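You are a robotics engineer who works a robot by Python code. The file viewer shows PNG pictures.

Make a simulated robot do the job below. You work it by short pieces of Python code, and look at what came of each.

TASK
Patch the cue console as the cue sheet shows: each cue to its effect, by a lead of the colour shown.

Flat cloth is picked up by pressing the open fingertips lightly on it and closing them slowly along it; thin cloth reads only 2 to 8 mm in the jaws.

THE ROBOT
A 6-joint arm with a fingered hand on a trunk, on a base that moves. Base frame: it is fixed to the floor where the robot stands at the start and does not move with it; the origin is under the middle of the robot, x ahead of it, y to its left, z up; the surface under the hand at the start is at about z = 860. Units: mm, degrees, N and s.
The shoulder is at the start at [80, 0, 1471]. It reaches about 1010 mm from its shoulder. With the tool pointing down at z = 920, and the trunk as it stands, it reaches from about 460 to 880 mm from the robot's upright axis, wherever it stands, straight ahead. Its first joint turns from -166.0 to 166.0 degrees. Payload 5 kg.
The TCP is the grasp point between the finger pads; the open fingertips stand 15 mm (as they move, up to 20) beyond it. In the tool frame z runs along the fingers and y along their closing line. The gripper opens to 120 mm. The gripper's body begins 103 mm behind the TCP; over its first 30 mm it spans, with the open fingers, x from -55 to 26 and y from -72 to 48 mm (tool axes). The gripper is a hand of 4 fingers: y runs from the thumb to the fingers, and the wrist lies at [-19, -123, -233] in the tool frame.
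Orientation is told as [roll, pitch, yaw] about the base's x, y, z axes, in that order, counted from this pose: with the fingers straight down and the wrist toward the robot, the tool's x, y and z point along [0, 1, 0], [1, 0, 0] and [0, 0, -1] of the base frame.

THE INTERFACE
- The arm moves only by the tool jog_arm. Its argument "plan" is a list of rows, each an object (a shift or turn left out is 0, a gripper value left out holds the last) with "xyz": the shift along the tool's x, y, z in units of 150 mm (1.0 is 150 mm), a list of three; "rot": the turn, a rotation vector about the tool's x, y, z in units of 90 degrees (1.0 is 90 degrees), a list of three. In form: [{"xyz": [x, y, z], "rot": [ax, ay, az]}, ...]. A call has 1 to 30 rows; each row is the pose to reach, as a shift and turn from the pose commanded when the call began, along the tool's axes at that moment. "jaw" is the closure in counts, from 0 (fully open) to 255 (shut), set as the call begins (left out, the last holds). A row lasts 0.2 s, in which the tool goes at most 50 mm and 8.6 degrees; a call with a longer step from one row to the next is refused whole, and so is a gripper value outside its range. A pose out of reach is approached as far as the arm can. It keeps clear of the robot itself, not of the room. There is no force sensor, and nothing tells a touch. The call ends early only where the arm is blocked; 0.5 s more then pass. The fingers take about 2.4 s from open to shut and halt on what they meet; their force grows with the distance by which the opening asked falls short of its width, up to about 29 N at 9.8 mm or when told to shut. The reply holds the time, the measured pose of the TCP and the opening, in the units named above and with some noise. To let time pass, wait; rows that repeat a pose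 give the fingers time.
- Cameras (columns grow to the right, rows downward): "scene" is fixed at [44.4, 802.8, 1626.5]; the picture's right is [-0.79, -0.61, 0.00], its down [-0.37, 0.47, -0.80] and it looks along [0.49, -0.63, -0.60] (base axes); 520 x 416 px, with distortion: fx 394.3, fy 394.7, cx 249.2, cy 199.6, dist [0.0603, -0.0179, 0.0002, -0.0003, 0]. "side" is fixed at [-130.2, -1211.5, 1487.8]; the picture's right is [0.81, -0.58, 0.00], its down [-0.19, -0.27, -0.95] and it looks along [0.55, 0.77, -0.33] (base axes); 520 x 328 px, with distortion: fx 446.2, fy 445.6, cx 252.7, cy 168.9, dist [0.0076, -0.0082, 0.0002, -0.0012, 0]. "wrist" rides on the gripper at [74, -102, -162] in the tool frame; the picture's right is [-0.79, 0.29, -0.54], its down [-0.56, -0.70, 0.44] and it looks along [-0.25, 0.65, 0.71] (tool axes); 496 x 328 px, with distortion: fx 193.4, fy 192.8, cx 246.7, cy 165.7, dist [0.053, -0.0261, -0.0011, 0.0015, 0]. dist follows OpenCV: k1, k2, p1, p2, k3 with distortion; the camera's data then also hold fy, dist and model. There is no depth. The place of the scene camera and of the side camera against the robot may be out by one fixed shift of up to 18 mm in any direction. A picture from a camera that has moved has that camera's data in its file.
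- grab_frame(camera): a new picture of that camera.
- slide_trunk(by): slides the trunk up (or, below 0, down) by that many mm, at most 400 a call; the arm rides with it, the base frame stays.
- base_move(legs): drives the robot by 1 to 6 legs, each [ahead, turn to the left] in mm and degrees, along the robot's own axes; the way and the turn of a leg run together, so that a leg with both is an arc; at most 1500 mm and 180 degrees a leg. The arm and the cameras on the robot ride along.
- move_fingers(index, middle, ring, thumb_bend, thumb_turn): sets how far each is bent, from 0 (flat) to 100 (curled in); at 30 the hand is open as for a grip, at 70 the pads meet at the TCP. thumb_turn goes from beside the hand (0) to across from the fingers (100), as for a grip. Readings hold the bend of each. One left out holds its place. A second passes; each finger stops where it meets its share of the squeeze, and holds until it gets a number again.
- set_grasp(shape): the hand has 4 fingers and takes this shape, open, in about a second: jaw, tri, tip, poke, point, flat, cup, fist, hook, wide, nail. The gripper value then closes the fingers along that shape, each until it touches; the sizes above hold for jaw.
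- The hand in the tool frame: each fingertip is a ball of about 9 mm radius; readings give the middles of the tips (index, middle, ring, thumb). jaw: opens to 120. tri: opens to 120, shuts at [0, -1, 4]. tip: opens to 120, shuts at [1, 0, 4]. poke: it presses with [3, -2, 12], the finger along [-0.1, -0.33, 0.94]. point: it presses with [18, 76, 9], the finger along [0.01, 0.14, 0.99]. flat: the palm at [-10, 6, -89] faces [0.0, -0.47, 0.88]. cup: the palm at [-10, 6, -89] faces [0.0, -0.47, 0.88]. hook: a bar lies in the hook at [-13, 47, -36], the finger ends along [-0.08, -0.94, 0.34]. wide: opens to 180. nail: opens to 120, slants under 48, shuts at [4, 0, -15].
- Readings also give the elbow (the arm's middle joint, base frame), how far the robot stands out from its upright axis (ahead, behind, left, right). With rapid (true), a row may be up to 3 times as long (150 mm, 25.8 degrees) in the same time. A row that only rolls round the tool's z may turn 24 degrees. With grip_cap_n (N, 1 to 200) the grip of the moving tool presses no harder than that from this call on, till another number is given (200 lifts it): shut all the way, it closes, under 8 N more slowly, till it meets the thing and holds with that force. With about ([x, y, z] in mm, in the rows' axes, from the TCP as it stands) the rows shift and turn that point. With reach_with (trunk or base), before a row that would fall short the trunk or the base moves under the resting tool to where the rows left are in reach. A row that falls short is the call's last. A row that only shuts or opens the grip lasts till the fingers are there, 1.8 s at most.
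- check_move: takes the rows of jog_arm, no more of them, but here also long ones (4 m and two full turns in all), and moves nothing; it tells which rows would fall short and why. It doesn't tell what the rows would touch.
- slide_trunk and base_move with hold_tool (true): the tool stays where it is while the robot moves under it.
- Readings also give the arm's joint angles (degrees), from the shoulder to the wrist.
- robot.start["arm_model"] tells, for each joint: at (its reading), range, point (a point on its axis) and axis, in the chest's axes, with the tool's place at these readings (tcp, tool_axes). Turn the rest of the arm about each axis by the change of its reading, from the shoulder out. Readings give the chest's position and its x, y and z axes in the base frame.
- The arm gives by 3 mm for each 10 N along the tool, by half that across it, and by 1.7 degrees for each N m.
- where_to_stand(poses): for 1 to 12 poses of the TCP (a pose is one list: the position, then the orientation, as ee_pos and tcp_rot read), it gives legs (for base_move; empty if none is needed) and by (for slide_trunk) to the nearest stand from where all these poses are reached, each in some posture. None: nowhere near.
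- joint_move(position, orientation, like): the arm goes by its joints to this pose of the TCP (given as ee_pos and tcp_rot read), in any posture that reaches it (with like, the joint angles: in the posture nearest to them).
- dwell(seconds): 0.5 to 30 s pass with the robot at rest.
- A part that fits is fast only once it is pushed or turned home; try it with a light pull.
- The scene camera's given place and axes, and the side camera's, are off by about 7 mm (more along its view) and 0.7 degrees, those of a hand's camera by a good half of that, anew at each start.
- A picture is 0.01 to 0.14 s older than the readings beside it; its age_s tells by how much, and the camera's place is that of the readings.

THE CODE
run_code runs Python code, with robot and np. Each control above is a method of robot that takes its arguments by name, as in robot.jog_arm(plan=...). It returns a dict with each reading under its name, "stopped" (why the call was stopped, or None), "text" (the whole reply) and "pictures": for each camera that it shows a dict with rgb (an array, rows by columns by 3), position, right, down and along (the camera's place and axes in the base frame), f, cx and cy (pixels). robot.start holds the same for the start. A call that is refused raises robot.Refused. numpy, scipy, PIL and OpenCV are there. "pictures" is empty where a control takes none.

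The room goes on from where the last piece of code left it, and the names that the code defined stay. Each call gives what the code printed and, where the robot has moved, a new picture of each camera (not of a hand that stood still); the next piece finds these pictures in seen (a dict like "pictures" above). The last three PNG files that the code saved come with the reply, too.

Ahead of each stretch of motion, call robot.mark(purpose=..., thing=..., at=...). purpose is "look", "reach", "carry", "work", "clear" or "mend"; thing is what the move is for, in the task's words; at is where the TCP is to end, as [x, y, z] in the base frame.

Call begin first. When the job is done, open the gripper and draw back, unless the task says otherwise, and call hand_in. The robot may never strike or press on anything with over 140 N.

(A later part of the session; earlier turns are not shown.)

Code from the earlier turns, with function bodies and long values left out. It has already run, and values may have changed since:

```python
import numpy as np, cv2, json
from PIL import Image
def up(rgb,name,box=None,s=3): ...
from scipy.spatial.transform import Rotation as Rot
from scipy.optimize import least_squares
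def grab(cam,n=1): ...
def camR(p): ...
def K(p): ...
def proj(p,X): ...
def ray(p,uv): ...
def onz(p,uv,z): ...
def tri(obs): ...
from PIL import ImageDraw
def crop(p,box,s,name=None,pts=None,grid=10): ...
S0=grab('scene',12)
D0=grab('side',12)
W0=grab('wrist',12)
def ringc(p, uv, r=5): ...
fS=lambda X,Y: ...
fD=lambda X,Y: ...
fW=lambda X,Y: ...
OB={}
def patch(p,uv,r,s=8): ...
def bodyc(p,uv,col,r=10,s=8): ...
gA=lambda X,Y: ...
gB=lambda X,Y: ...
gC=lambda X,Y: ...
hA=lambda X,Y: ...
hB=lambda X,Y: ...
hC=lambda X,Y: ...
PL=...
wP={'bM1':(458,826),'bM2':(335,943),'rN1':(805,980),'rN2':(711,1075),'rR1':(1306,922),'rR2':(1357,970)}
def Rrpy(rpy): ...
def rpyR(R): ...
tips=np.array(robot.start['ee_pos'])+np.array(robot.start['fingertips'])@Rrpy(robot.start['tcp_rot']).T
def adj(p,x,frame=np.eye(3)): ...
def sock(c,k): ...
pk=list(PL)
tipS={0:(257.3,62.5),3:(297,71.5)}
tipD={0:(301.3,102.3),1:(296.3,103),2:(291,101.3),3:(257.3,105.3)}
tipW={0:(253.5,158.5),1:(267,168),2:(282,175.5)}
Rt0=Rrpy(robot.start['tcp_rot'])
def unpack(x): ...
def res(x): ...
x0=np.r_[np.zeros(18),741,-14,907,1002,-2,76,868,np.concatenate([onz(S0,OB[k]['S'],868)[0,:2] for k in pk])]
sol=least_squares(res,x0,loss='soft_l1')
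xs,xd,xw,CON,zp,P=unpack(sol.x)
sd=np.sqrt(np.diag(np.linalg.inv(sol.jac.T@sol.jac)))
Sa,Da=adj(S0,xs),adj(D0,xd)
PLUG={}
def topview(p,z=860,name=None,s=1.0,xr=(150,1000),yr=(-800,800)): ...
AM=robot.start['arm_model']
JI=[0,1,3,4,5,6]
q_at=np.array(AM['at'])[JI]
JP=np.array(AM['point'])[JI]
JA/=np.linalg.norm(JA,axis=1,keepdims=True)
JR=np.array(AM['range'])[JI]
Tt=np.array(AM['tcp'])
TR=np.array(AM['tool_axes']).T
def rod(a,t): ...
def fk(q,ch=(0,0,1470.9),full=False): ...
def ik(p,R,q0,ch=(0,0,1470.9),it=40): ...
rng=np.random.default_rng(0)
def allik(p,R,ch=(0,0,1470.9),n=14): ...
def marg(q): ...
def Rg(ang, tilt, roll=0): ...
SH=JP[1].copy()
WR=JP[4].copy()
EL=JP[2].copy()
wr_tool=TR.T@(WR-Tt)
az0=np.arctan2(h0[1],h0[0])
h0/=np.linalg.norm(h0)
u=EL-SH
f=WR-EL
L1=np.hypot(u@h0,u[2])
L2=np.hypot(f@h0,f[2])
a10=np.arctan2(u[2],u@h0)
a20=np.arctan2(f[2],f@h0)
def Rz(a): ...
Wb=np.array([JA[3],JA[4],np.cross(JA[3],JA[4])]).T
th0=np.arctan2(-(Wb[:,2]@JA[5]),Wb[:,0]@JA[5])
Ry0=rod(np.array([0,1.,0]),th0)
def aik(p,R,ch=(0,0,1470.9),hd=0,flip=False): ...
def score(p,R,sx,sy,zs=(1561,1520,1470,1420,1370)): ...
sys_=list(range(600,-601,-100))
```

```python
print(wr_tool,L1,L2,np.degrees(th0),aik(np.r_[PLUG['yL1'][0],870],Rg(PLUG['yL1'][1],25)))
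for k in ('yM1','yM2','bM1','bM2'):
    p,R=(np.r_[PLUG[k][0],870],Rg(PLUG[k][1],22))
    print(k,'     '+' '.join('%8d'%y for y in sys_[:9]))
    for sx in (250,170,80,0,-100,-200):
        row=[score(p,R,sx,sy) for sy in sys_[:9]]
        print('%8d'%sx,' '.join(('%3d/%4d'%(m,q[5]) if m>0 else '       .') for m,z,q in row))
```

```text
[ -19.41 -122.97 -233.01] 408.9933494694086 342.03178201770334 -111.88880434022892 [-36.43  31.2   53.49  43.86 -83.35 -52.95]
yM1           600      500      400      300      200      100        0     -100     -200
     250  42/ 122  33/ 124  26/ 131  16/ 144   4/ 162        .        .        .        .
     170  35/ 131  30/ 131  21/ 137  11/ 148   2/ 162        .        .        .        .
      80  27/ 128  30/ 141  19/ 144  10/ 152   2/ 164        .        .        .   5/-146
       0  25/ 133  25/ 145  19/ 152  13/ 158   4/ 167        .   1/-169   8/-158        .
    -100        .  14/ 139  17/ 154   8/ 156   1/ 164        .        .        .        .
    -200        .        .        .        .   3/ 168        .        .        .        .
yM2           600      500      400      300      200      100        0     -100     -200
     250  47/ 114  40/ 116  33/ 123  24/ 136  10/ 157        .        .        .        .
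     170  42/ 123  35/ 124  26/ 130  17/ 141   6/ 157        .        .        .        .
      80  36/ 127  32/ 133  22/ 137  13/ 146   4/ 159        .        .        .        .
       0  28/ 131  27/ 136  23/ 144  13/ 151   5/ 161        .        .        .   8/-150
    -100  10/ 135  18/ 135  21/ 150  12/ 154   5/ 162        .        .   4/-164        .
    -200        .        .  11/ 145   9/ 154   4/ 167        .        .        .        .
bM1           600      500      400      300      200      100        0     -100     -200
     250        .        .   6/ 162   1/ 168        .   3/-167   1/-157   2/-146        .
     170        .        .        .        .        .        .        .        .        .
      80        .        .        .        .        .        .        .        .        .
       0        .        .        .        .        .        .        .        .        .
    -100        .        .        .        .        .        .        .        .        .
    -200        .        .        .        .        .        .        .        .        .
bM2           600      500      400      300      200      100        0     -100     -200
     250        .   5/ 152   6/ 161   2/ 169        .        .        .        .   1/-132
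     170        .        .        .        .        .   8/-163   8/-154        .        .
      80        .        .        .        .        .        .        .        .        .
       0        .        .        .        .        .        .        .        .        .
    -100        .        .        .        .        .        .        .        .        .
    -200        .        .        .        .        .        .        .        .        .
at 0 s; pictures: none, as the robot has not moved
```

```python
robot.mark(purpose='reach',thing='red lead plug',at=[640,-233,870])
r=robot.set_grasp(shape='tip')
print(r['text'])
S1=grab('scene',3);D1=grab('side',3);W1=grab('wrist',2)
crop(S1,(235,0,335,90),10,'a.png');crop(D1,(235,10,335,125),9,'b.png');crop(W1,(0,0,496,328),3,'c.png',grid=50)
```

```text
clock: 0.9
ee_pos: [701.0, -143.4, 1238.4]
tcp_rot: [0.0, 0.0, 0.1]
gripper_width: 115.9
shape: tip
bend: [32.0, 90.0, 94.0, 30.0, 97.0]
fingertips: [[0.4, 63.9, 4.7], [-12.1, -3.8, -49.8], [-31.7, -8.0, -62.9], [0.3, -69.2, 2.1]]
joint angles: [18.1, 43.9, 0.0, 104.1, 11.6, -111.9, -10.2]
elbow: [376.3, -94.4, 1204.6]
trunk travel left (down, up): [-750.0, 90.0]
robot x, y, heading: [2.0, 2.0, -0.1]
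stands out: [776.0, 296.0, 338.0, 338.0]
chest position: [-0.5, -0.3, 1470.9]
chest axes: [[1.0, 0.0, 0.0], [0.0, 1.0, 0.0001], [0.0, -0.0001, 1.0]]
at 1 s; pictures: scene, wrist, side, a.png, b.png, c.png
```

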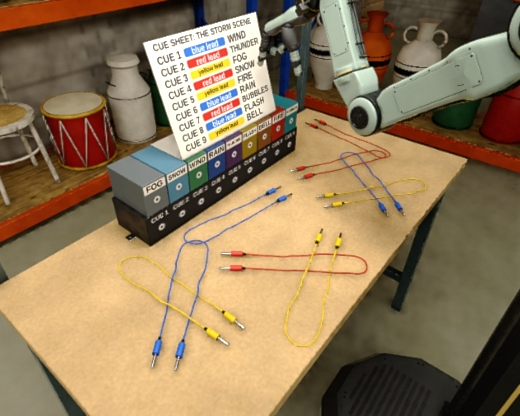

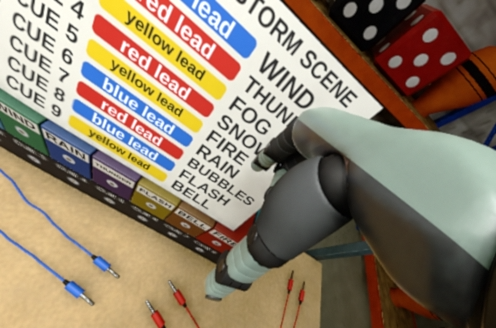

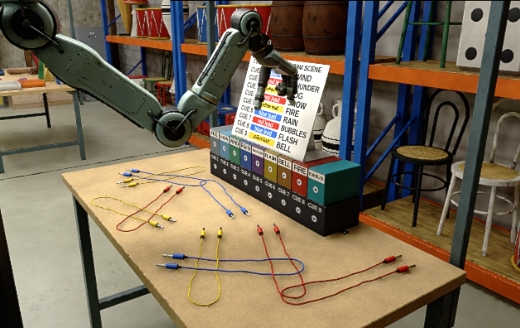

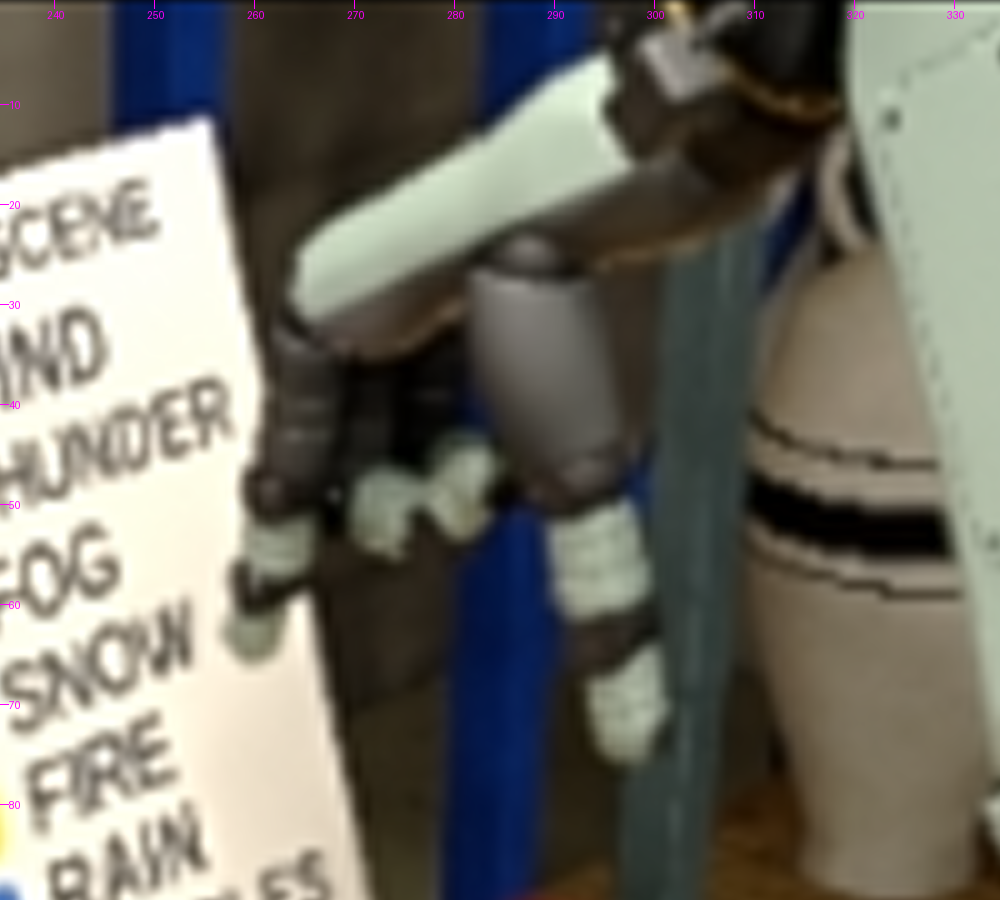

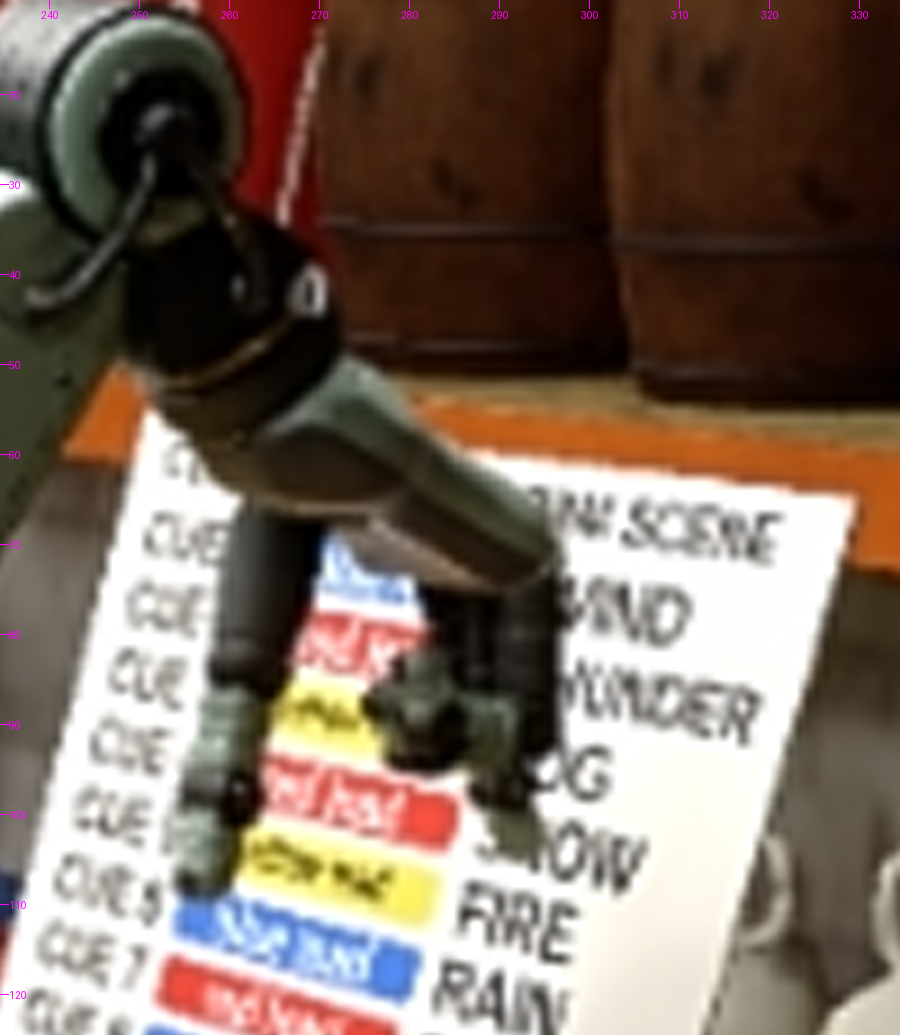

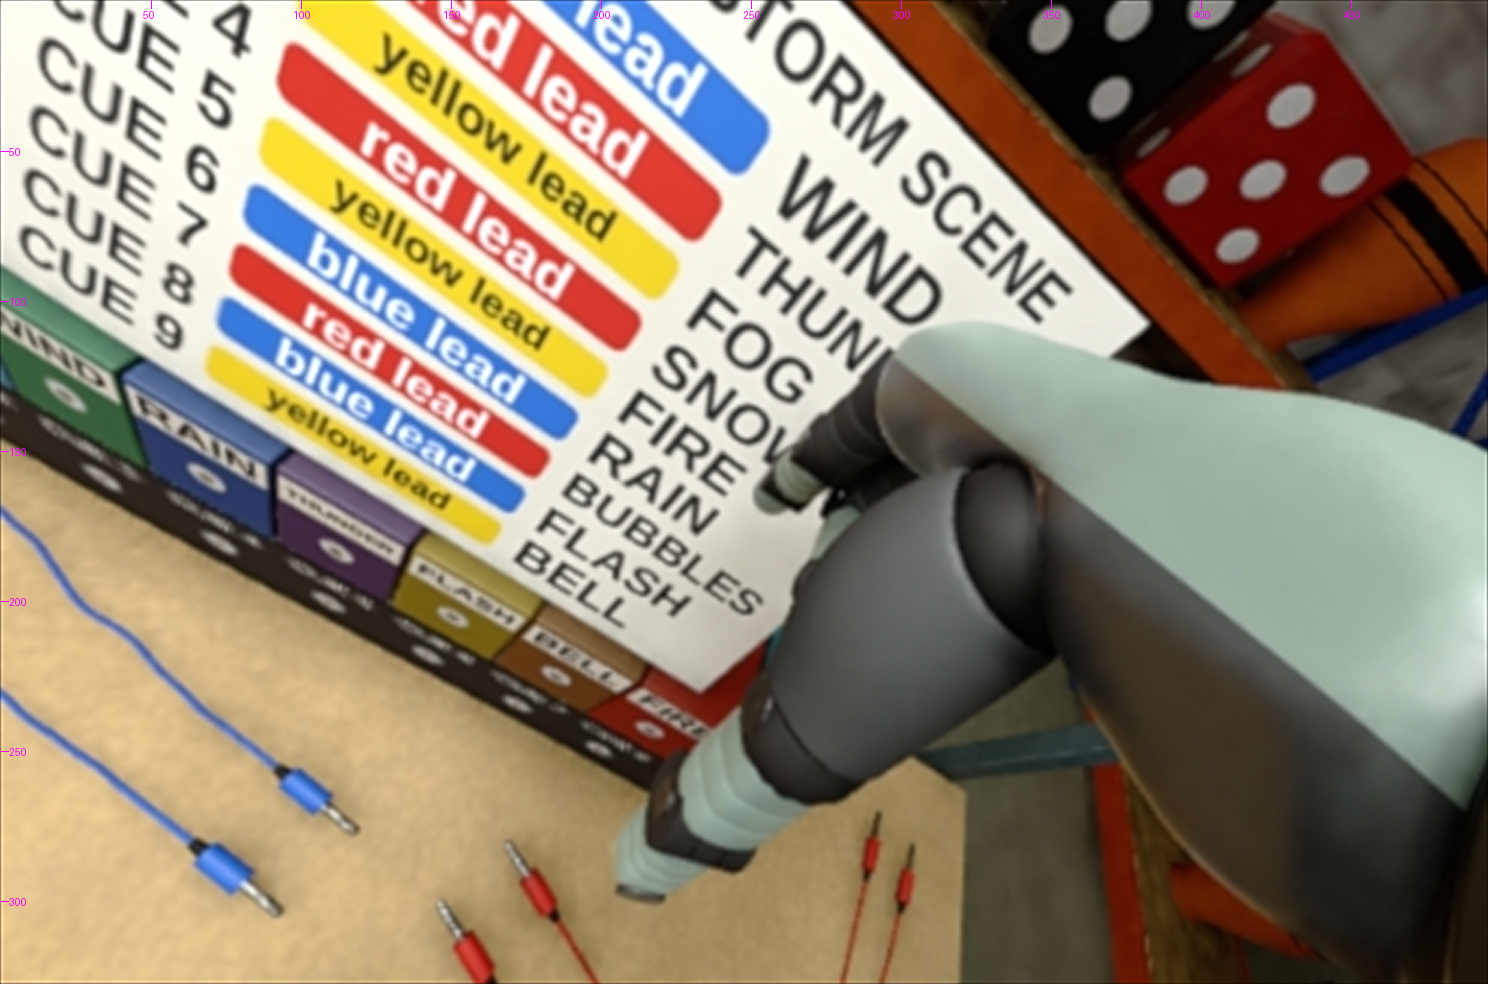

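```python
def Rg(ang,tilt,roll=0,sg=1):
    B=np.array([[1,0,0],[0,-1,0],[0,0,-1.]]) if sg>0 else np.array([[-1,0,0],[0,1,0],[0,0,-1.]])
    return Rot.from_euler('z',ang,degrees=True).as_matrix()@Rot.from_euler('x',roll,degrees=True).as_matrix()@Rot.from_euler('y',-tilt,degrees=True).as_matrix()@B
def mg(p,R,ch):
    q=aik(p,R,np.array(ch,float))
    return -99 if q is None else min(marg(q),q[2]-10)
names=list(PLUG)
for bx in (0,60):
  for z in (1561,1520,1470,1420,1370,1320):
    ch=(bx,0,z);s=''
    for k in names:
        sg=-1 if k[:2] in('yM','bM') else 1
        ts=(20,30,38) if sg>0 else (35,)
        m,t=max((mg(np.r_[PLUG[k][0],870],Rg(PLUG[k][1],t,0,sg),ch),t) for t in ts)
        s+='%s %d/%d '%(k,m,t) if m<12 else ''
    for k in ('C1','C2','C5','C9','E1','E9'):
        for sg in(1,-1):
            m=mg(sock(CON,k)-[20,0,0],Rg(-1,30 if sg>0 else 35,0,sg),ch)
            s+='%s%+d:%d '%(k,sg,m) if m<12 else ''
    print(bx,z,s)
```

```text
0 1561 bR1 7/20 bR2 3/20 rR1 -99/38 rR2 -99/38 C1+1:-99 C2+1:-99 C9-1:-99 E1+1:-99 E9-1:-99 
0 1520 bR1 1/20 bR2 -2/20 rR1 -99/38 rR2 -99/38 C1+1:-99 C2+1:-99 C9-1:-99 E1+1:-99 
0 1470 bR1 -5/20 bR2 -9/20 rR1 -99/38 rR2 -99/38 C1+1:-99 C9-1:-99 
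0 1420 bR1 -12/20 bR2 -16/20 rR1 -99/38 rR2 -99/38 C1+1:-99 
0 1370 yM2 7/35 bR1 -18/20 bR2 -22/20 rR1 -99/38 rR2 -99/38 E1+1:9 
0 1320 yL2 11/20 yM1 5/35 yM2 0/35 bR1 -23/20 bR2 -27/20 rR2 -99/38 C2+1:11 E1+1:5 E9-1:8 
60 1561 bR1 2/20 bR2 0/20 rR1 -99/38 rR2 -99/38 C1+1:-99 C9-1:-99 
60 1520 bR1 -3/20 bR2 -6/20 rR1 -99/38 rR2 -99/38 C1+1:-99 
60 1470 bR1 -10/20 bR2 -14/20 rR1 -99/38 rR2 -99/38 E1+1:11 
60 1420 bR1 -17/20 bR2 -21/20 rR2 -99/38 E1+1:6 E9-1:9 
60 1370 yM1 8/35 yM2 4/35 bR1 -23/20 bR2 -27/20 C1+1:11 C2+1:10 E1+1:1 E9-1:5 
60 1320 yL2 11/20 yM1 0/35 yM2 -3/35 yR2 10/38 bR1 -29/20 bR2 -33/20 C1+1:6 C2+1:5 C9-1:9 E1+1:-2 E9-1:1
at 1 s; pictures: none, as the robot has not moved
```

```python
from scipy.interpolate import BSpline
Bp=np.array([[1,0,0],[0,-1,0],[0,0,-1.]])
def Ro(o): return Rot.from_euler('ZXY',[o[0],o[2],-o[1]],degrees=True).as_matrix()@Bp   # psi, tilt, roll
def oR(R):
    a,r_,t=Rot.from_matrix(R@Bp.T).as_euler('ZXY',degrees=True)
    return np.array([(a+90)%360-90,-t,r_])
PIN=np.array([0.5,0,4.0])   # nominal pinch point in the tool frame; poses below are poses of this point
LAST=r;LOG=[]
def meas(r=None):
    r=r or LAST;R=Rrpy(r['tcp_rot']);return np.r_[np.array(r['ee_pos'])+R@PIN,oR(R)]
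CMD=meas()
def tcp(v): return v[:3]-Ro(v[3:])@PIN
def curve(ctrl,vmax=46,wmax=8.0,acc=0.3,endv=None):
    c=np.array(ctrl,float);n=len(c);k=min(3,n-1)
    kn=np.r_[[0]*k,np.linspace(0,1,n-k+1),[1]*k];V=BSpline(kn,c,k)(np.linspace(0,1,401))
    Rs=Rot.from_matrix(np.array([Ro(v[3:]) for v in V]))
    dp=np.linalg.norm(np.diff(V[:,:3],axis=0),axis=1);dw=np.degrees((Rs[1:]*Rs[:-1].inv()).magnitude())
    s=np.r_[0,np.cumsum(np.maximum(dp/vmax,dw/wmax)+1e-9)];T=s[-1]
    for N in range(1,200):
        i=np.arange(N);w=np.minimum(1,np.minimum((i+1)*acc*1.25,(N-i)*acc))
        if w.sum()>=T:break
    ss=np.cumsum(w)/w.sum()*T
    return np.array([np.interp(ss,s,V[:,j]) for j in range(6)]).T
def rows_of(V,base=None):
    base=CMD if base is None else base
    R=Ro(base[3:]);p=tcp(base)
    return [{'xyz':(R.T@(tcp(v)-p)/150).tolist(),'rot':(Rot.from_matrix(R.T@Ro(v[3:])).as_rotvec(degrees=True)/90).tolist()} for v in V]
def chest():
    ax=np.array(LAST['chest axes']);return np.array(LAST['chest position']),np.degrees(np.arctan2(ax[0][1],ax[0][0]))
HP=np.array([[29,45,-80],[-60,30,-90],[-45,10,-40],[29,-60,-110],[-60,-60,-150],[74,-102,-162],[18,40,-40],[0,28,4],[0,-28,4.]])
def audit(V,ch=None,hd=None):
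    if ch is None: ch,hd=chest()
    Q=[aik(tcp(v),Ro(v[3:]),ch,hd) for v in V]
    if any(q is None for q in Q): return 'OUT OF REACH at rows %s'%[i for i,q in enumerate(Q) if q is None]
    Q=np.array(Q);ez=min(fk(q,ch,True)[2][2][2] for q in Q)
    H=np.concatenate([tcp(v)+HP@Ro(v[3:]).T for v in V])
    H=H[(H[:,1]<385)&(H[:,1]>-360)];gap=(742+0.018*H[:,1]+np.where(H[:,2]>1070,15+(H[:,2]-1050)*0.25,0)-H[:,0]).min() if len(H) else 999
    return 'rows %d margin %.0f elbowbend %.0f maxstep %.0f elbow z %.0f gap %.0f qend %s'%(len(V),min(marg(q) for q in Q),Q[:,2].min(),np.abs(np.diff(Q,axis=0)).max() if len(Q)>1 else 0,ez,gap,Q[-1].round(0))
def show(r=None):
    r=r or LAST;m=meas(r)
    print('t',r['clock'],'stop',r['stopped'],'pose',m.round(1),'err',(m-CMD).round(1),'w',r['gripper_width'],'tips',r['fingertips'][0],r['fingertips'][3],'chz',r['chest position'][2])
def run(V,quiet=False,**kw):
    global CMD,LAST
    V=np.atleast_2d(V)
    for i in range(0,len(V),30):
        W=V[i:i+30];r=robot.jog_arm(plan=rows_of(W),**kw);LAST=r;CMD=W[-1].copy();LOG.append((CMD.copy(),{k:v for k,v in r.items() if k!='pictures'}))
        if r['stopped']: print(r['text']);break
    if not quiet: show()
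    return r
def mark(p,thing,v): robot.mark(purpose=p,thing=thing,at=[float(x) for x in tcp(np.array(v,float)).round(1)])
print(CMD)
g=np.r_[PLUG['rM2'][0],868,37.4,30,0];pre=g+[0,0,70,0,0,0]
V=curve([CMD,[600,-60,1200,80,10,0],[540,220,1060,40,28,0],pre]);print(audit(V))
print(robot.check_move(plan=rows_of(V))['text'])
```

```text
[ 701.  -142.9 1234.4   90.1   -0.     0. ]
rows 14 margin -0 elbowbend 107 maxstep 12 elbow z 1064 gap 81 qend [-42.   1. 108. -40. -83. 101.]
every row is in reach
fingertips at the last pose, as now bent (base frame): [[580.0, 188.0, 937.0], [509.0, 219.0, 979.0], [487.0, 209.0, 980.0], [498.0, 294.0, 940.0]]
at 1 s; pictures: scene, wrist, side
```

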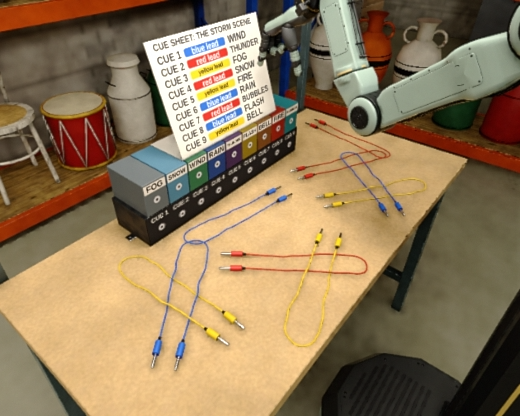

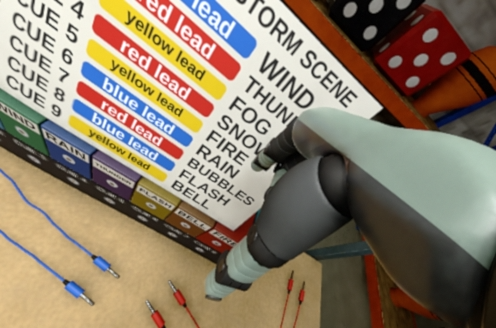

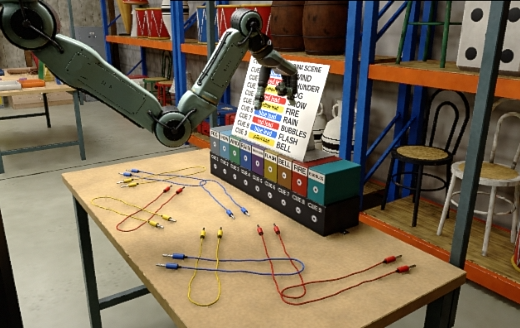

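```python
V=curve([CMD,[620,-70,1130,82,12,0],[540,210,1040,42,28,0],pre]);print(audit(V))
mark('reach','red lead plug for CUE 2',g)
r=run(V,jaw=178)
print(r['joint angles'],r['bend'])
def wshot(n=2):
    p=grab('wrist',n);p['pose']=meas();p['cmd']=CMD.copy();p['tips']=np.array(LAST['fingertips']);return p
W2=wshot(3)
def wadj(p,x=None):
    return adj(p,xw if x is None else x,Ro(p['pose'][3:]))
W0['pose']=meas(robot.start)
SK=[a+str(i) for a in 'CE' for i in range(1,10)]
pts=proj(wadj(W2),[sock(CON,k) for k in SK]+[np.r_[PLUG[k][0],zp] for k in ('rM1','rM2','bM1','bM2')])
crop(W2,(0,0,496,328),3,'a.png',pts,grid=50)
for p in (W0,W2):
    R=Ro(p['pose'][3:]);print(R.T@(p['position']-tcp(p['pose'])),(camR(p)@R).round(4).ravel()*100)
```

```text
rows 14 margin 3 elbowbend 106 maxstep 13 elbow z 1064 gap 77 qend [-42.   1. 108. -40. -83. 101.]
t 4.2 stop None pose [541.9 240.1 937.2  37.3  30.1   0. ] err [ 0.6  1.5 -0.8 -0.1  0.1  0. ] w 36.8 tips [-0.5, 27.1, 5.4] [-0.1, -27.7, 3.5] chz 1470.9
[-42.4, 0.5, 0.0, 107.5, -39.7, -83.4, 101.2] [58.0, 93.0, 95.0, 58.0, 100.0]
[  75.18 -101.97 -163.  ] [-79.04  28.59 -54.17 -55.78 -70.16  44.35 -25.32  65.27  71.41]
[  72.3  -102.44 -161.87] [-78.94  28.79 -54.21 -55.91 -70.16  44.16 -25.32  65.18  71.49]
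at 4 s; pictures: scene, wrist, side, a.png
```

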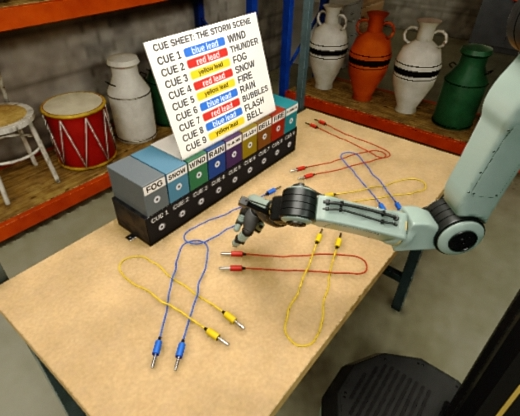

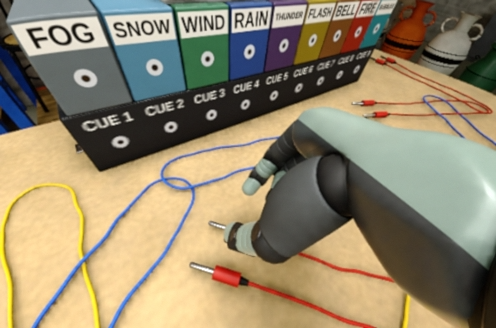

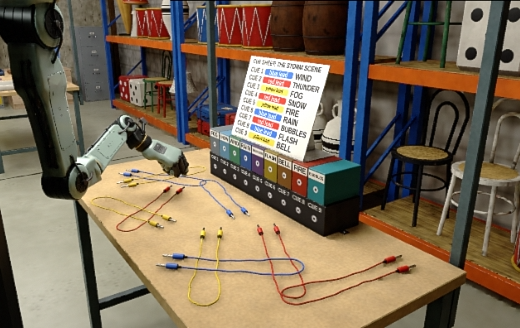

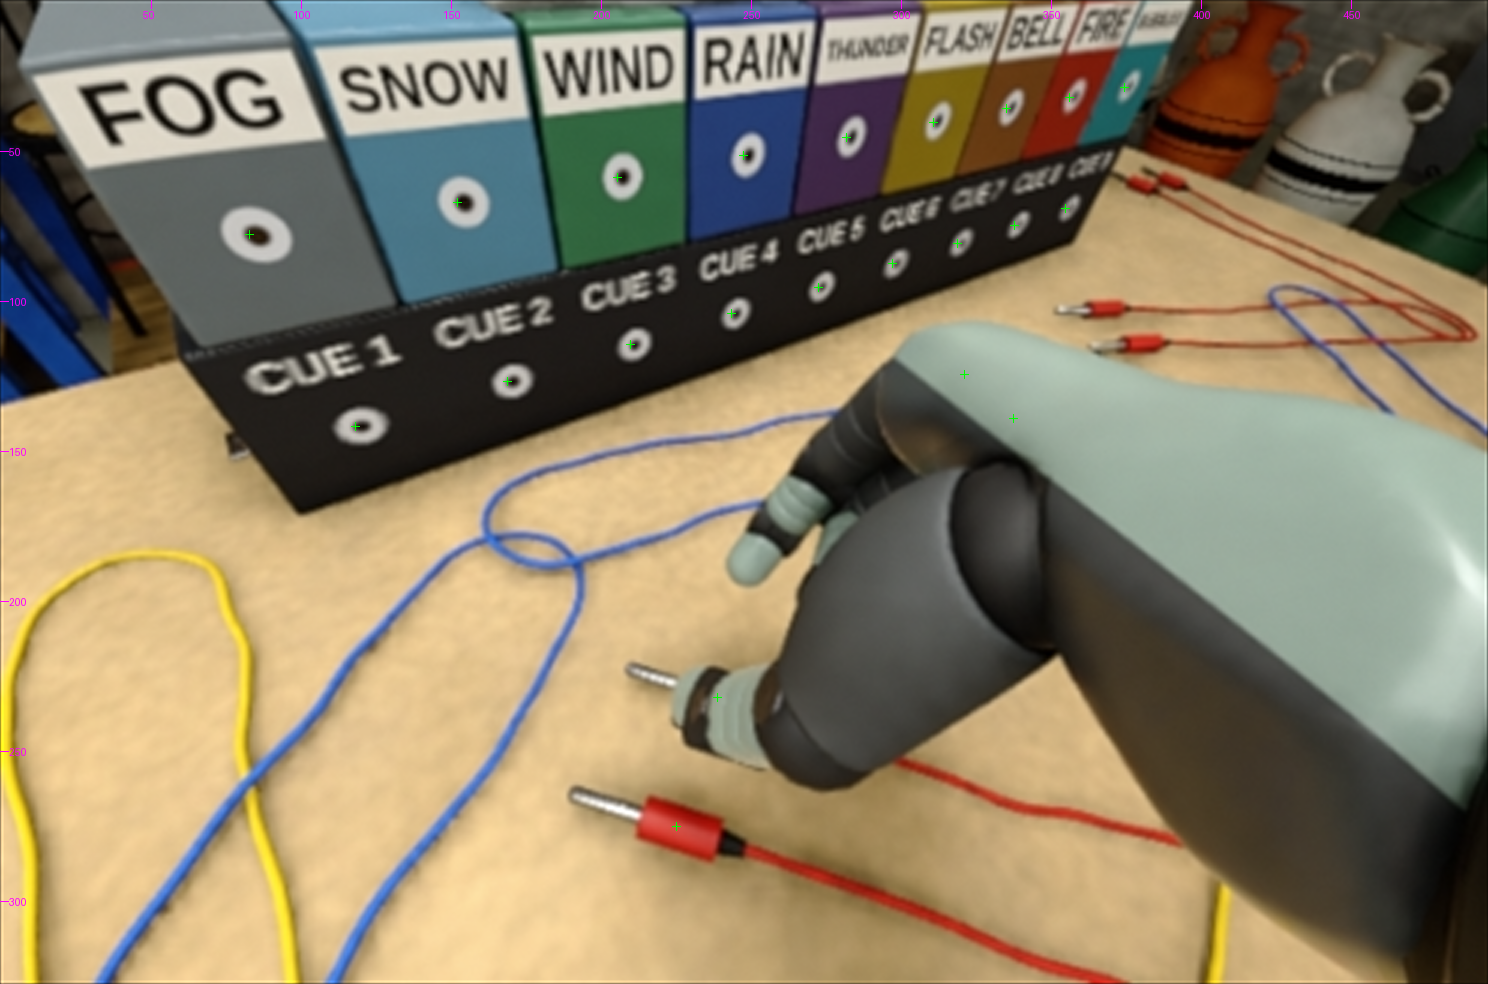

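```python
def faceaxes(c=None):
    a=np.radians((CON if c is None else c)[4]);return np.array([np.cos(a),np.sin(a),0]),np.array([-np.sin(a),np.cos(a),0]),np.array([0,0,1.])
def rect(p,X,e1,e2,h=18,s=4,h2=None):
    h2=h2 or h
    a,b=np.meshgrid(np.arange(-h*s,h*s+1)/s,np.arange(-h2*s,h2*s+1)/s)
    uv=proj(p,X+a.reshape(-1,1)*e1+b.reshape(-1,1)*e2).reshape(*a.shape,2).astype(np.float32)
    H,W=p['rgb'].shape[:2];ok=uv[...,0].min()>=0 and uv[...,1].min()>=0 and uv[...,0].max()<W-1 and uv[...,1].max()<H-1
    return cv2.remap(p['rgb'].astype(np.float32),uv[...,0],uv[...,1],cv2.INTER_CUBIC),ok
def ringfit(p,k):
    n,ey,ez=faceaxes();X=sock(CON,k).copy()
    if (X-p['position'])@p['along']<50: return None
    for it in range(2):
        a,ok=rect(p,X,ey,ez,19)
        if not ok: return None
        g=a.min(2);c=76;yy,xx=np.mgrid[:153,:153];rr=np.hypot(xx-c,yy-c)/4
        bg=np.median(g[(rr>14)&(rr<18)]);hi=np.percentile(g[rr<11],80)
        if hi-bg<40: return None
        m=((g>(bg+hi)/2)&(rr<18)).astype(np.uint8)
        cs,_=cv2.findContours(m,cv2.RETR_EXTERNAL,cv2.CHAIN_APPROX_NONE)
        if not cs: return None
        cc=max(cs,key=cv2.contourArea)[:,0].astype(float)
        A=np.c_[2*cc,np.ones(len(cc))];s_=np.linalg.lstsq(A,(cc**2).sum(1),rcond=None)[0];rad=np.sqrt(s_[2]+s_[0]**2+s_[1]**2)
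        rms=np.std(np.hypot(*(cc-s_[:2]).T))/4
        X=X+(s_[0]-c)/4*ey+(s_[1]-c)/4*ez
    if rms>0.7 or not 9.3<rad/4<12.3: return None
    return proj(p,X)[0],rad/4,rms
VIEWS=[]
def addview(p,plugs={}):
    q=wadj(p);o={}
    for k in SK:
        f=ringfit(q,k)
        if f: o[k]=f[0]
    o.update(plugs);VIEWS.append((p,o));return o
q=wadj(W2)
print([ (k,np.round(ringfit(q,k)[1:],2)) for k in SK[::3] if ringfit(q,k)])
o2=addview(W2,{'rM1':bodyc(W2,(226,275.5),'r',r=26),'rN1':bodyc(W2,(368,102.5),'r',r=12),'rN2':bodyc(W2,(381,114),'r',r=12)});print(len(o2))
o0=addview(W0,{k:OB[k]['W'] for k in wP});print(list(o0))
for k in SK:
    if 'W' in OB[k] and k not in o0: o0[k]=OB[k]['W']
def bundle(verbose=True):
    global xs,xd,xw,CON,zp,Sa,Da,P,VX
    nv=len(VIEWS)
    def res(x):
        xs,xd,xw,c,zp=x[:6],x[6:12],x[12:18],x[18:24],x[24];P=x[25:61].reshape(-1,2);VX=x[61:].reshape(-1,6)
        pt=lambda k: sock(c,k) if k[0] in 'CE' else np.r_[P[pk.index(k)],zp]
        r=[];ks=list(OB);X=np.array([pt(k) for k in ks]);sg=np.array([0.12 if k[0] in 'CE' else 0.4 for k in ks])[:,None]
        for cn,C,tt in(('S',adj(S0,xs),tipS),('D',adj(D0,xd),tipD)):
            r.append(((proj(C,X)-np.array([OB[k][cn] for k in ks]))/sg).ravel())
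            r.append(((proj(C,tips[list(tt)])-np.array(list(tt.values())))/1.2).ravel())
        for (p,o),vx in zip(VIEWS,VX):
            C=wadj(p,xw+vx);sg=np.array([0.15 if k[0] in 'CE' else 0.4 for k in o])[:,None]
            r.append(((proj(C,[pt(k) for k in o])-np.array(list(o.values())))/sg).ravel());r.append(vx/VSG)
        r.append(((proj(wadj(W0,xw),tips[list(tipW)])-np.array(list(tipW.values())))/1.5).ravel())
        r+=[xs[:3]/12,xs[3:]/0.6,xd[:3]/12,xd[3:]/0.6,xw[:3]/3,xw[3:]/0.35,[(zp-868)/5]]
        return np.concatenate(r)
    x0=np.r_[xs,xd,xw,CON,zp,P.ravel(),np.zeros(6*nv)]
    sol=least_squares(res,x0,loss='soft_l1',max_nfev=25);x=sol.x
    xs,xd,xw,CON,zp=x[:6],x[6:12],x[12:18],x[18:24],x[24];P=x[25:61].reshape(-1,2);VX=x[61:].reshape(-1,6)
    Sa,Da=adj(S0,xs),adj(D0,xd);sd=np.sqrt(np.diag(np.linalg.inv(sol.jac.T@sol.jac)))
    if verbose: print('cost',round(sol.cost,1),len(sol.fun),'\nxw',xw,sd[12:18],'\nCON',CON,'zp',round(zp,2),sd[18:25],'\nVX',VX[-3:])
VSG=np.array([.5,.5,.5,.06,.06,.06])
bundle()
print(P[pk.index('rM2')],P[pk.index('rM1')])
R=Ro(W2['cmd'][3:]);print(R.T@(W2['position']-tcp(W2['cmd'])))
q=wadj(W2,xw+VX[0]);ang=np.radians(38);e1=np.array([np.cos(ang),np.sin(ang),0]);X=np.r_[P[pk.index('rM1')],zp]
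e2=np.cross(X-q['position'],e1);e2/=np.linalg.norm(e2)
a,_=rect(q,X,e1,e2,55,10,20);crop(a,(0,0,1101,401),1,'a.png',grid=50)
crop(W2,(60,55,200,160),8,'b.png')
```

```text
[('C1', array([10.57,  0.16])), ('C4', array([10.85,  0.21])), ('E1', array([10.2,  0.1])), ('E4', array([10.56,  0.19])), ('E7', array([11.09,  0.5 ]))]
17
['C3', 'C4', 'C5', 'C6', 'C7', 'E3', 'E4', 'E5', 'E7', 'bM1', 'bM2', 'rN1', 'rN2', 'rR1', 'rR2']
cost 54.6 263 
xw [-2.53  0.18  2.08 -0.2  -0.23  0.1 ] [1.32 1.38 1.38 0.08 0.09 0.14] 
CON [740.5   12.06 903.01 998.31  -1.05  76.37] zp 866.25 [1.18 1.16 1.68 1.54 0.14 0.2  1.75] 
VX [[ 0.2  -0.08 -0.06  0.02  0.03  0.02]
 [-0.27  0.03  0.18 -0.02 -0.03 -0.02]]
[539.86 237.65] [507.48 279.39]
[  72.95 -103.36 -160.51]
at 4 s; pictures: a.png, b.png
```

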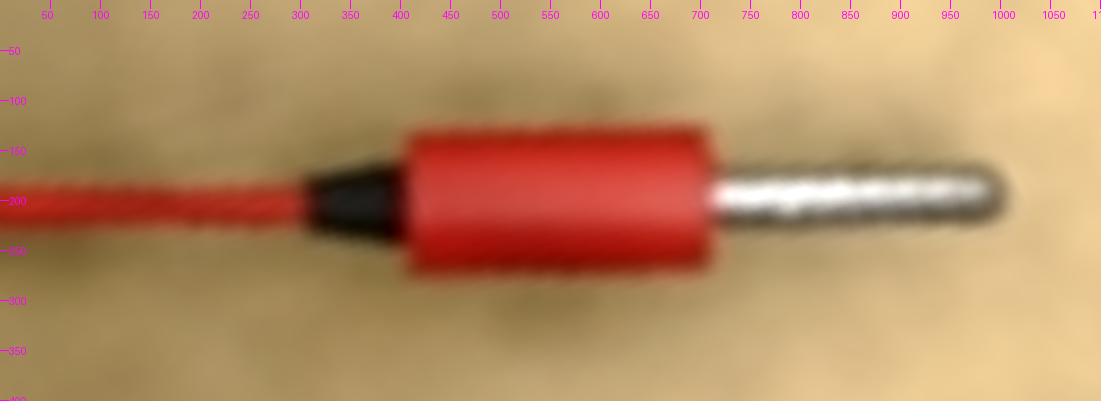

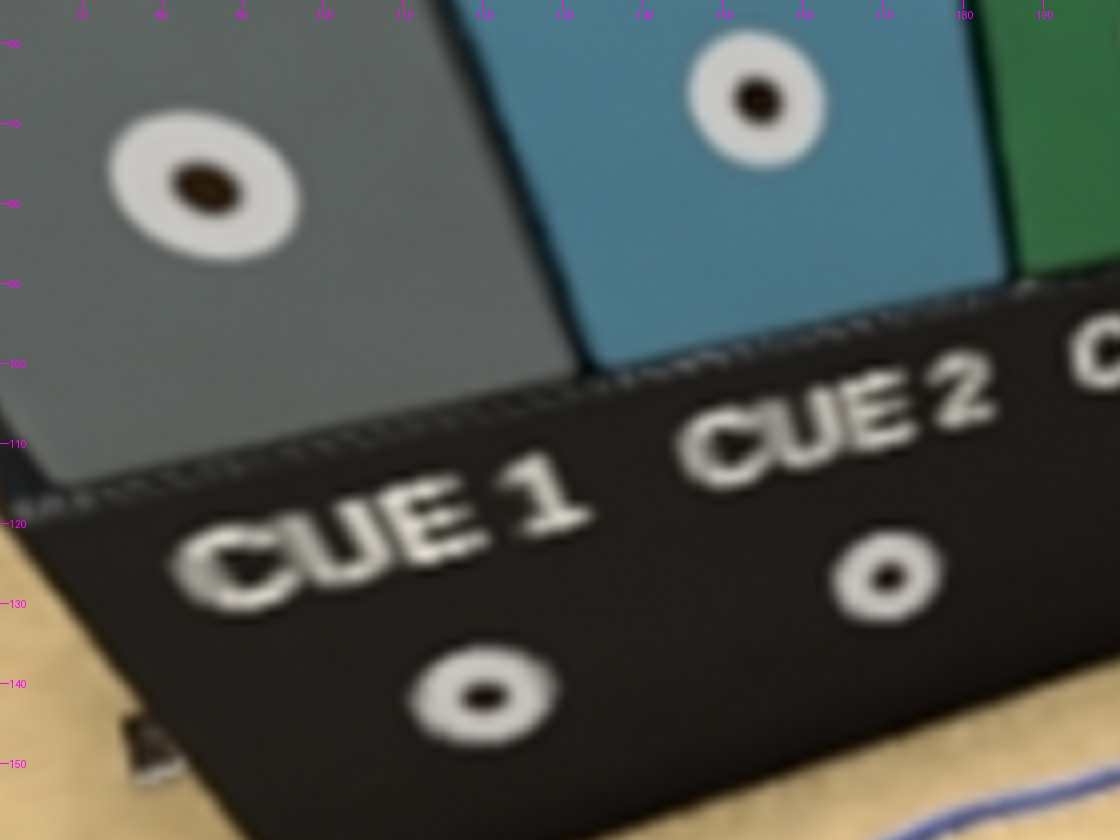

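```python
def dirv(ang,pit=0): a,b=np.radians([ang,pit]);return np.array([np.cos(a)*np.cos(b),np.sin(a)*np.cos(b),np.sin(b)])
def plugview(q,X,d,s=6,h=60,h2=22):
    e2=np.cross(X-q['position'],d);e2/=np.linalg.norm(e2)
    a,_=rect(q,X,d,e2,h,s,h2);im=Image.fromarray(np.clip(a,0,255).astype(np.uint8));dr=ImageDraw.Draw(im)
    f=lambda u,v:((u+h)*s,(v+h2)*s)
    for u,v in [(-15,7),(15,7),(-15,-7),(15,-7),(45,0),(41.8,3.2),(41.8,-3.2),(25,3.2),(25,-3.2),(0,7),(0,-7),(-25,0)]:
        x,y=f(u,v);dr.ellipse([x-1.5,y-1.5,x+1.5,y+1.5],fill=(0,255,0))
    return im
def stack(ims,name,cols=1):
    w=max(i.width for i in ims);h=max(i.height for i in ims);rows=-(-len(ims)//cols)
    o=Image.new('RGB',(w*cols,h*rows))
    for j,i in enumerate(ims):o.paste(i,(w*(j%cols),h*(j//cols)))
    o.save(name)
X=np.r_[P[pk.index('rM2')],zp]
stack([plugview(c,X,dirv(37.6)) for c in (q,Sa,Da)],'a.png')
```

```text
at 4 s; pictures: a.png
```

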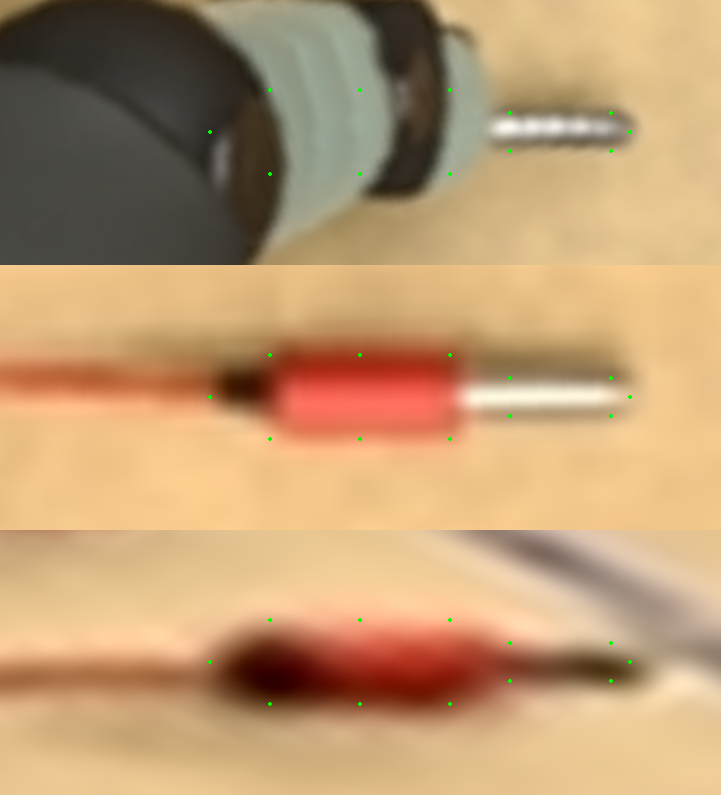

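```python
X=X+dirv(37.6)*0.7
g=np.r_[X[:2]-2*dirv(37.6)[:2],869,37.6,30,0]
mark('reach','red lead plug for CUE 2',g)
V=curve([CMD,g+[0,0,25,0,0,0],g],vmax=25);print(audit(V))
r=run(V)
W3=wshot(2)
R=Ro(W3['cmd'][3:]);print(R.T@(W3['position']-tcp(W3['cmd'])))
o=addview(W3);print(list(o))
bundle()
q=wadj(W3,xw+VX[-1])
stack([crop(W3,(180,160,300,260),6,pts=proj(q,[X,X+45*dirv(37.6)])),crop(seen_:=grab('side',2),(160,165,200,198),18)],'a.png',2)
```

```text
rows 5 margin 33 elbowbend 98 maxstep 3 elbow z 1063 gap 186 qend [-42.  -1.  98. -41. -75. 108.]
t 5.7 stop None pose [538.1 239.8 873.9  37.4  30.4   0.1] err [-0.7  2.9  4.9 -0.2  0.4  0.1] w 37.3 tips [-0.5, 27.1, 5.4] [1.8, -27.7, 2.5] chz 1471.0
[  73.6  -104.21 -164.64]
['C1', 'C2', 'C3', 'C4', 'C5', 'C6', 'C7']
cost 56.0 283 
xw [-2.41  0.13  2.09 -0.19 -0.21  0.15] [1.33 1.35 1.37 0.08 0.09 0.13] 
CON [740.33  12.   903.32 998.54  -1.07  76.31] zp 866.59 [1.15 1.18 1.63 1.51 0.13 0.18 1.7 ] 
VX [[ 0.19  0.19 -0.17 -0.01  0.01  0.  ]
 [-0.32  0.03  0.23 -0.02 -0.05 -0.03]
 [ 0.04 -0.34  0.08  0.03  0.02  0.03]]
at 6 s; pictures: scene, wrist, side, a.png
```

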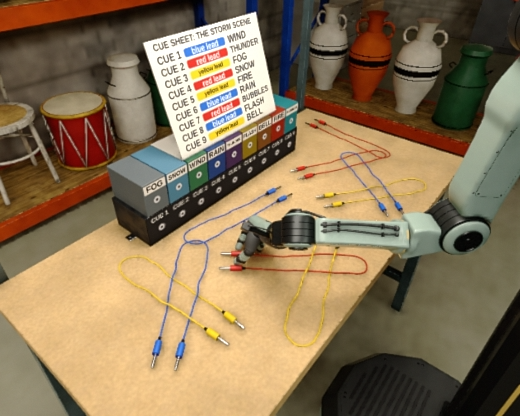

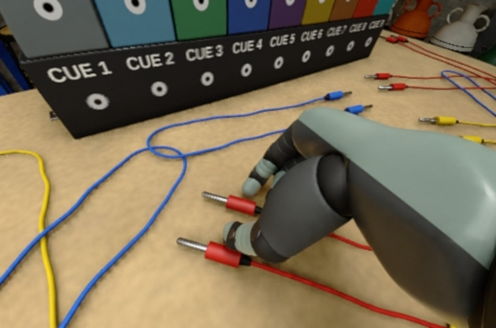

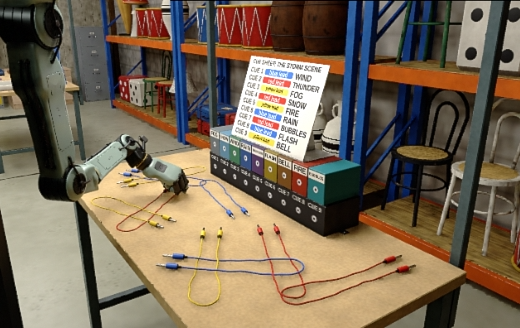

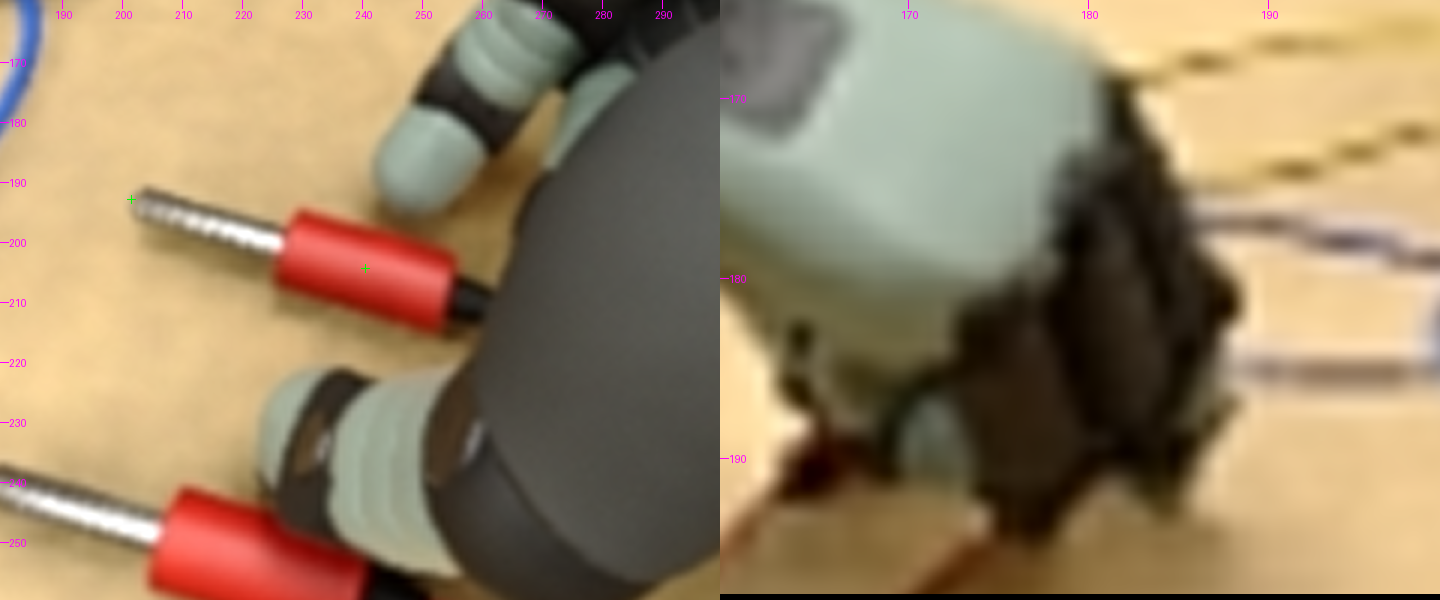

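```python
p0=np.array(robot.start['ee_pos'])
T=lambda v:p0+np.array(v)@Rt0.T
ptsT=[[0.3,-69.2,z] for z in(2,7,12,17,22)]+[[0.4,63.9,z] for z in(4.7,9.7,14.7,19.7)]
a=crop(S1,(250,40,310,85),12,pts=proj(Sa,T(ptsT)));b=crop(D1,(248,75,308,120),12,pts=proj(Da,T(ptsT)))
S3=grab('scene',3)
m=meas();Rm=Ro(m[3:]);tp=tcp(m)+np.array(LAST['fingertips'])@Rm.T;print(tp)
c=crop(S3,(215,230,275,275),12,pts=proj(Sa,np.r_[tp,tp[[0,3]]*[1,1,0]+[0,0,859.5]]))
X1=np.r_[P[pk.index('rM1')],zp]
d=crop(W3,(170,180,290,270),6,pts=proj(q,np.r_[[X1,X1+45*dirv(38.3)],tp[[0,3]],tp[[0,3]]*[1,1,0]+[0,0,859.5]]))
stack([a,b,c,d],'a.png',2)
```

```text
[[554.48 218.18 872.14]
 [504.03 218.77 919.15]
 [482.18 206.6  917.86]
 [521.61 262.02 875.9 ]]
at 6 s; pictures: a.png
```

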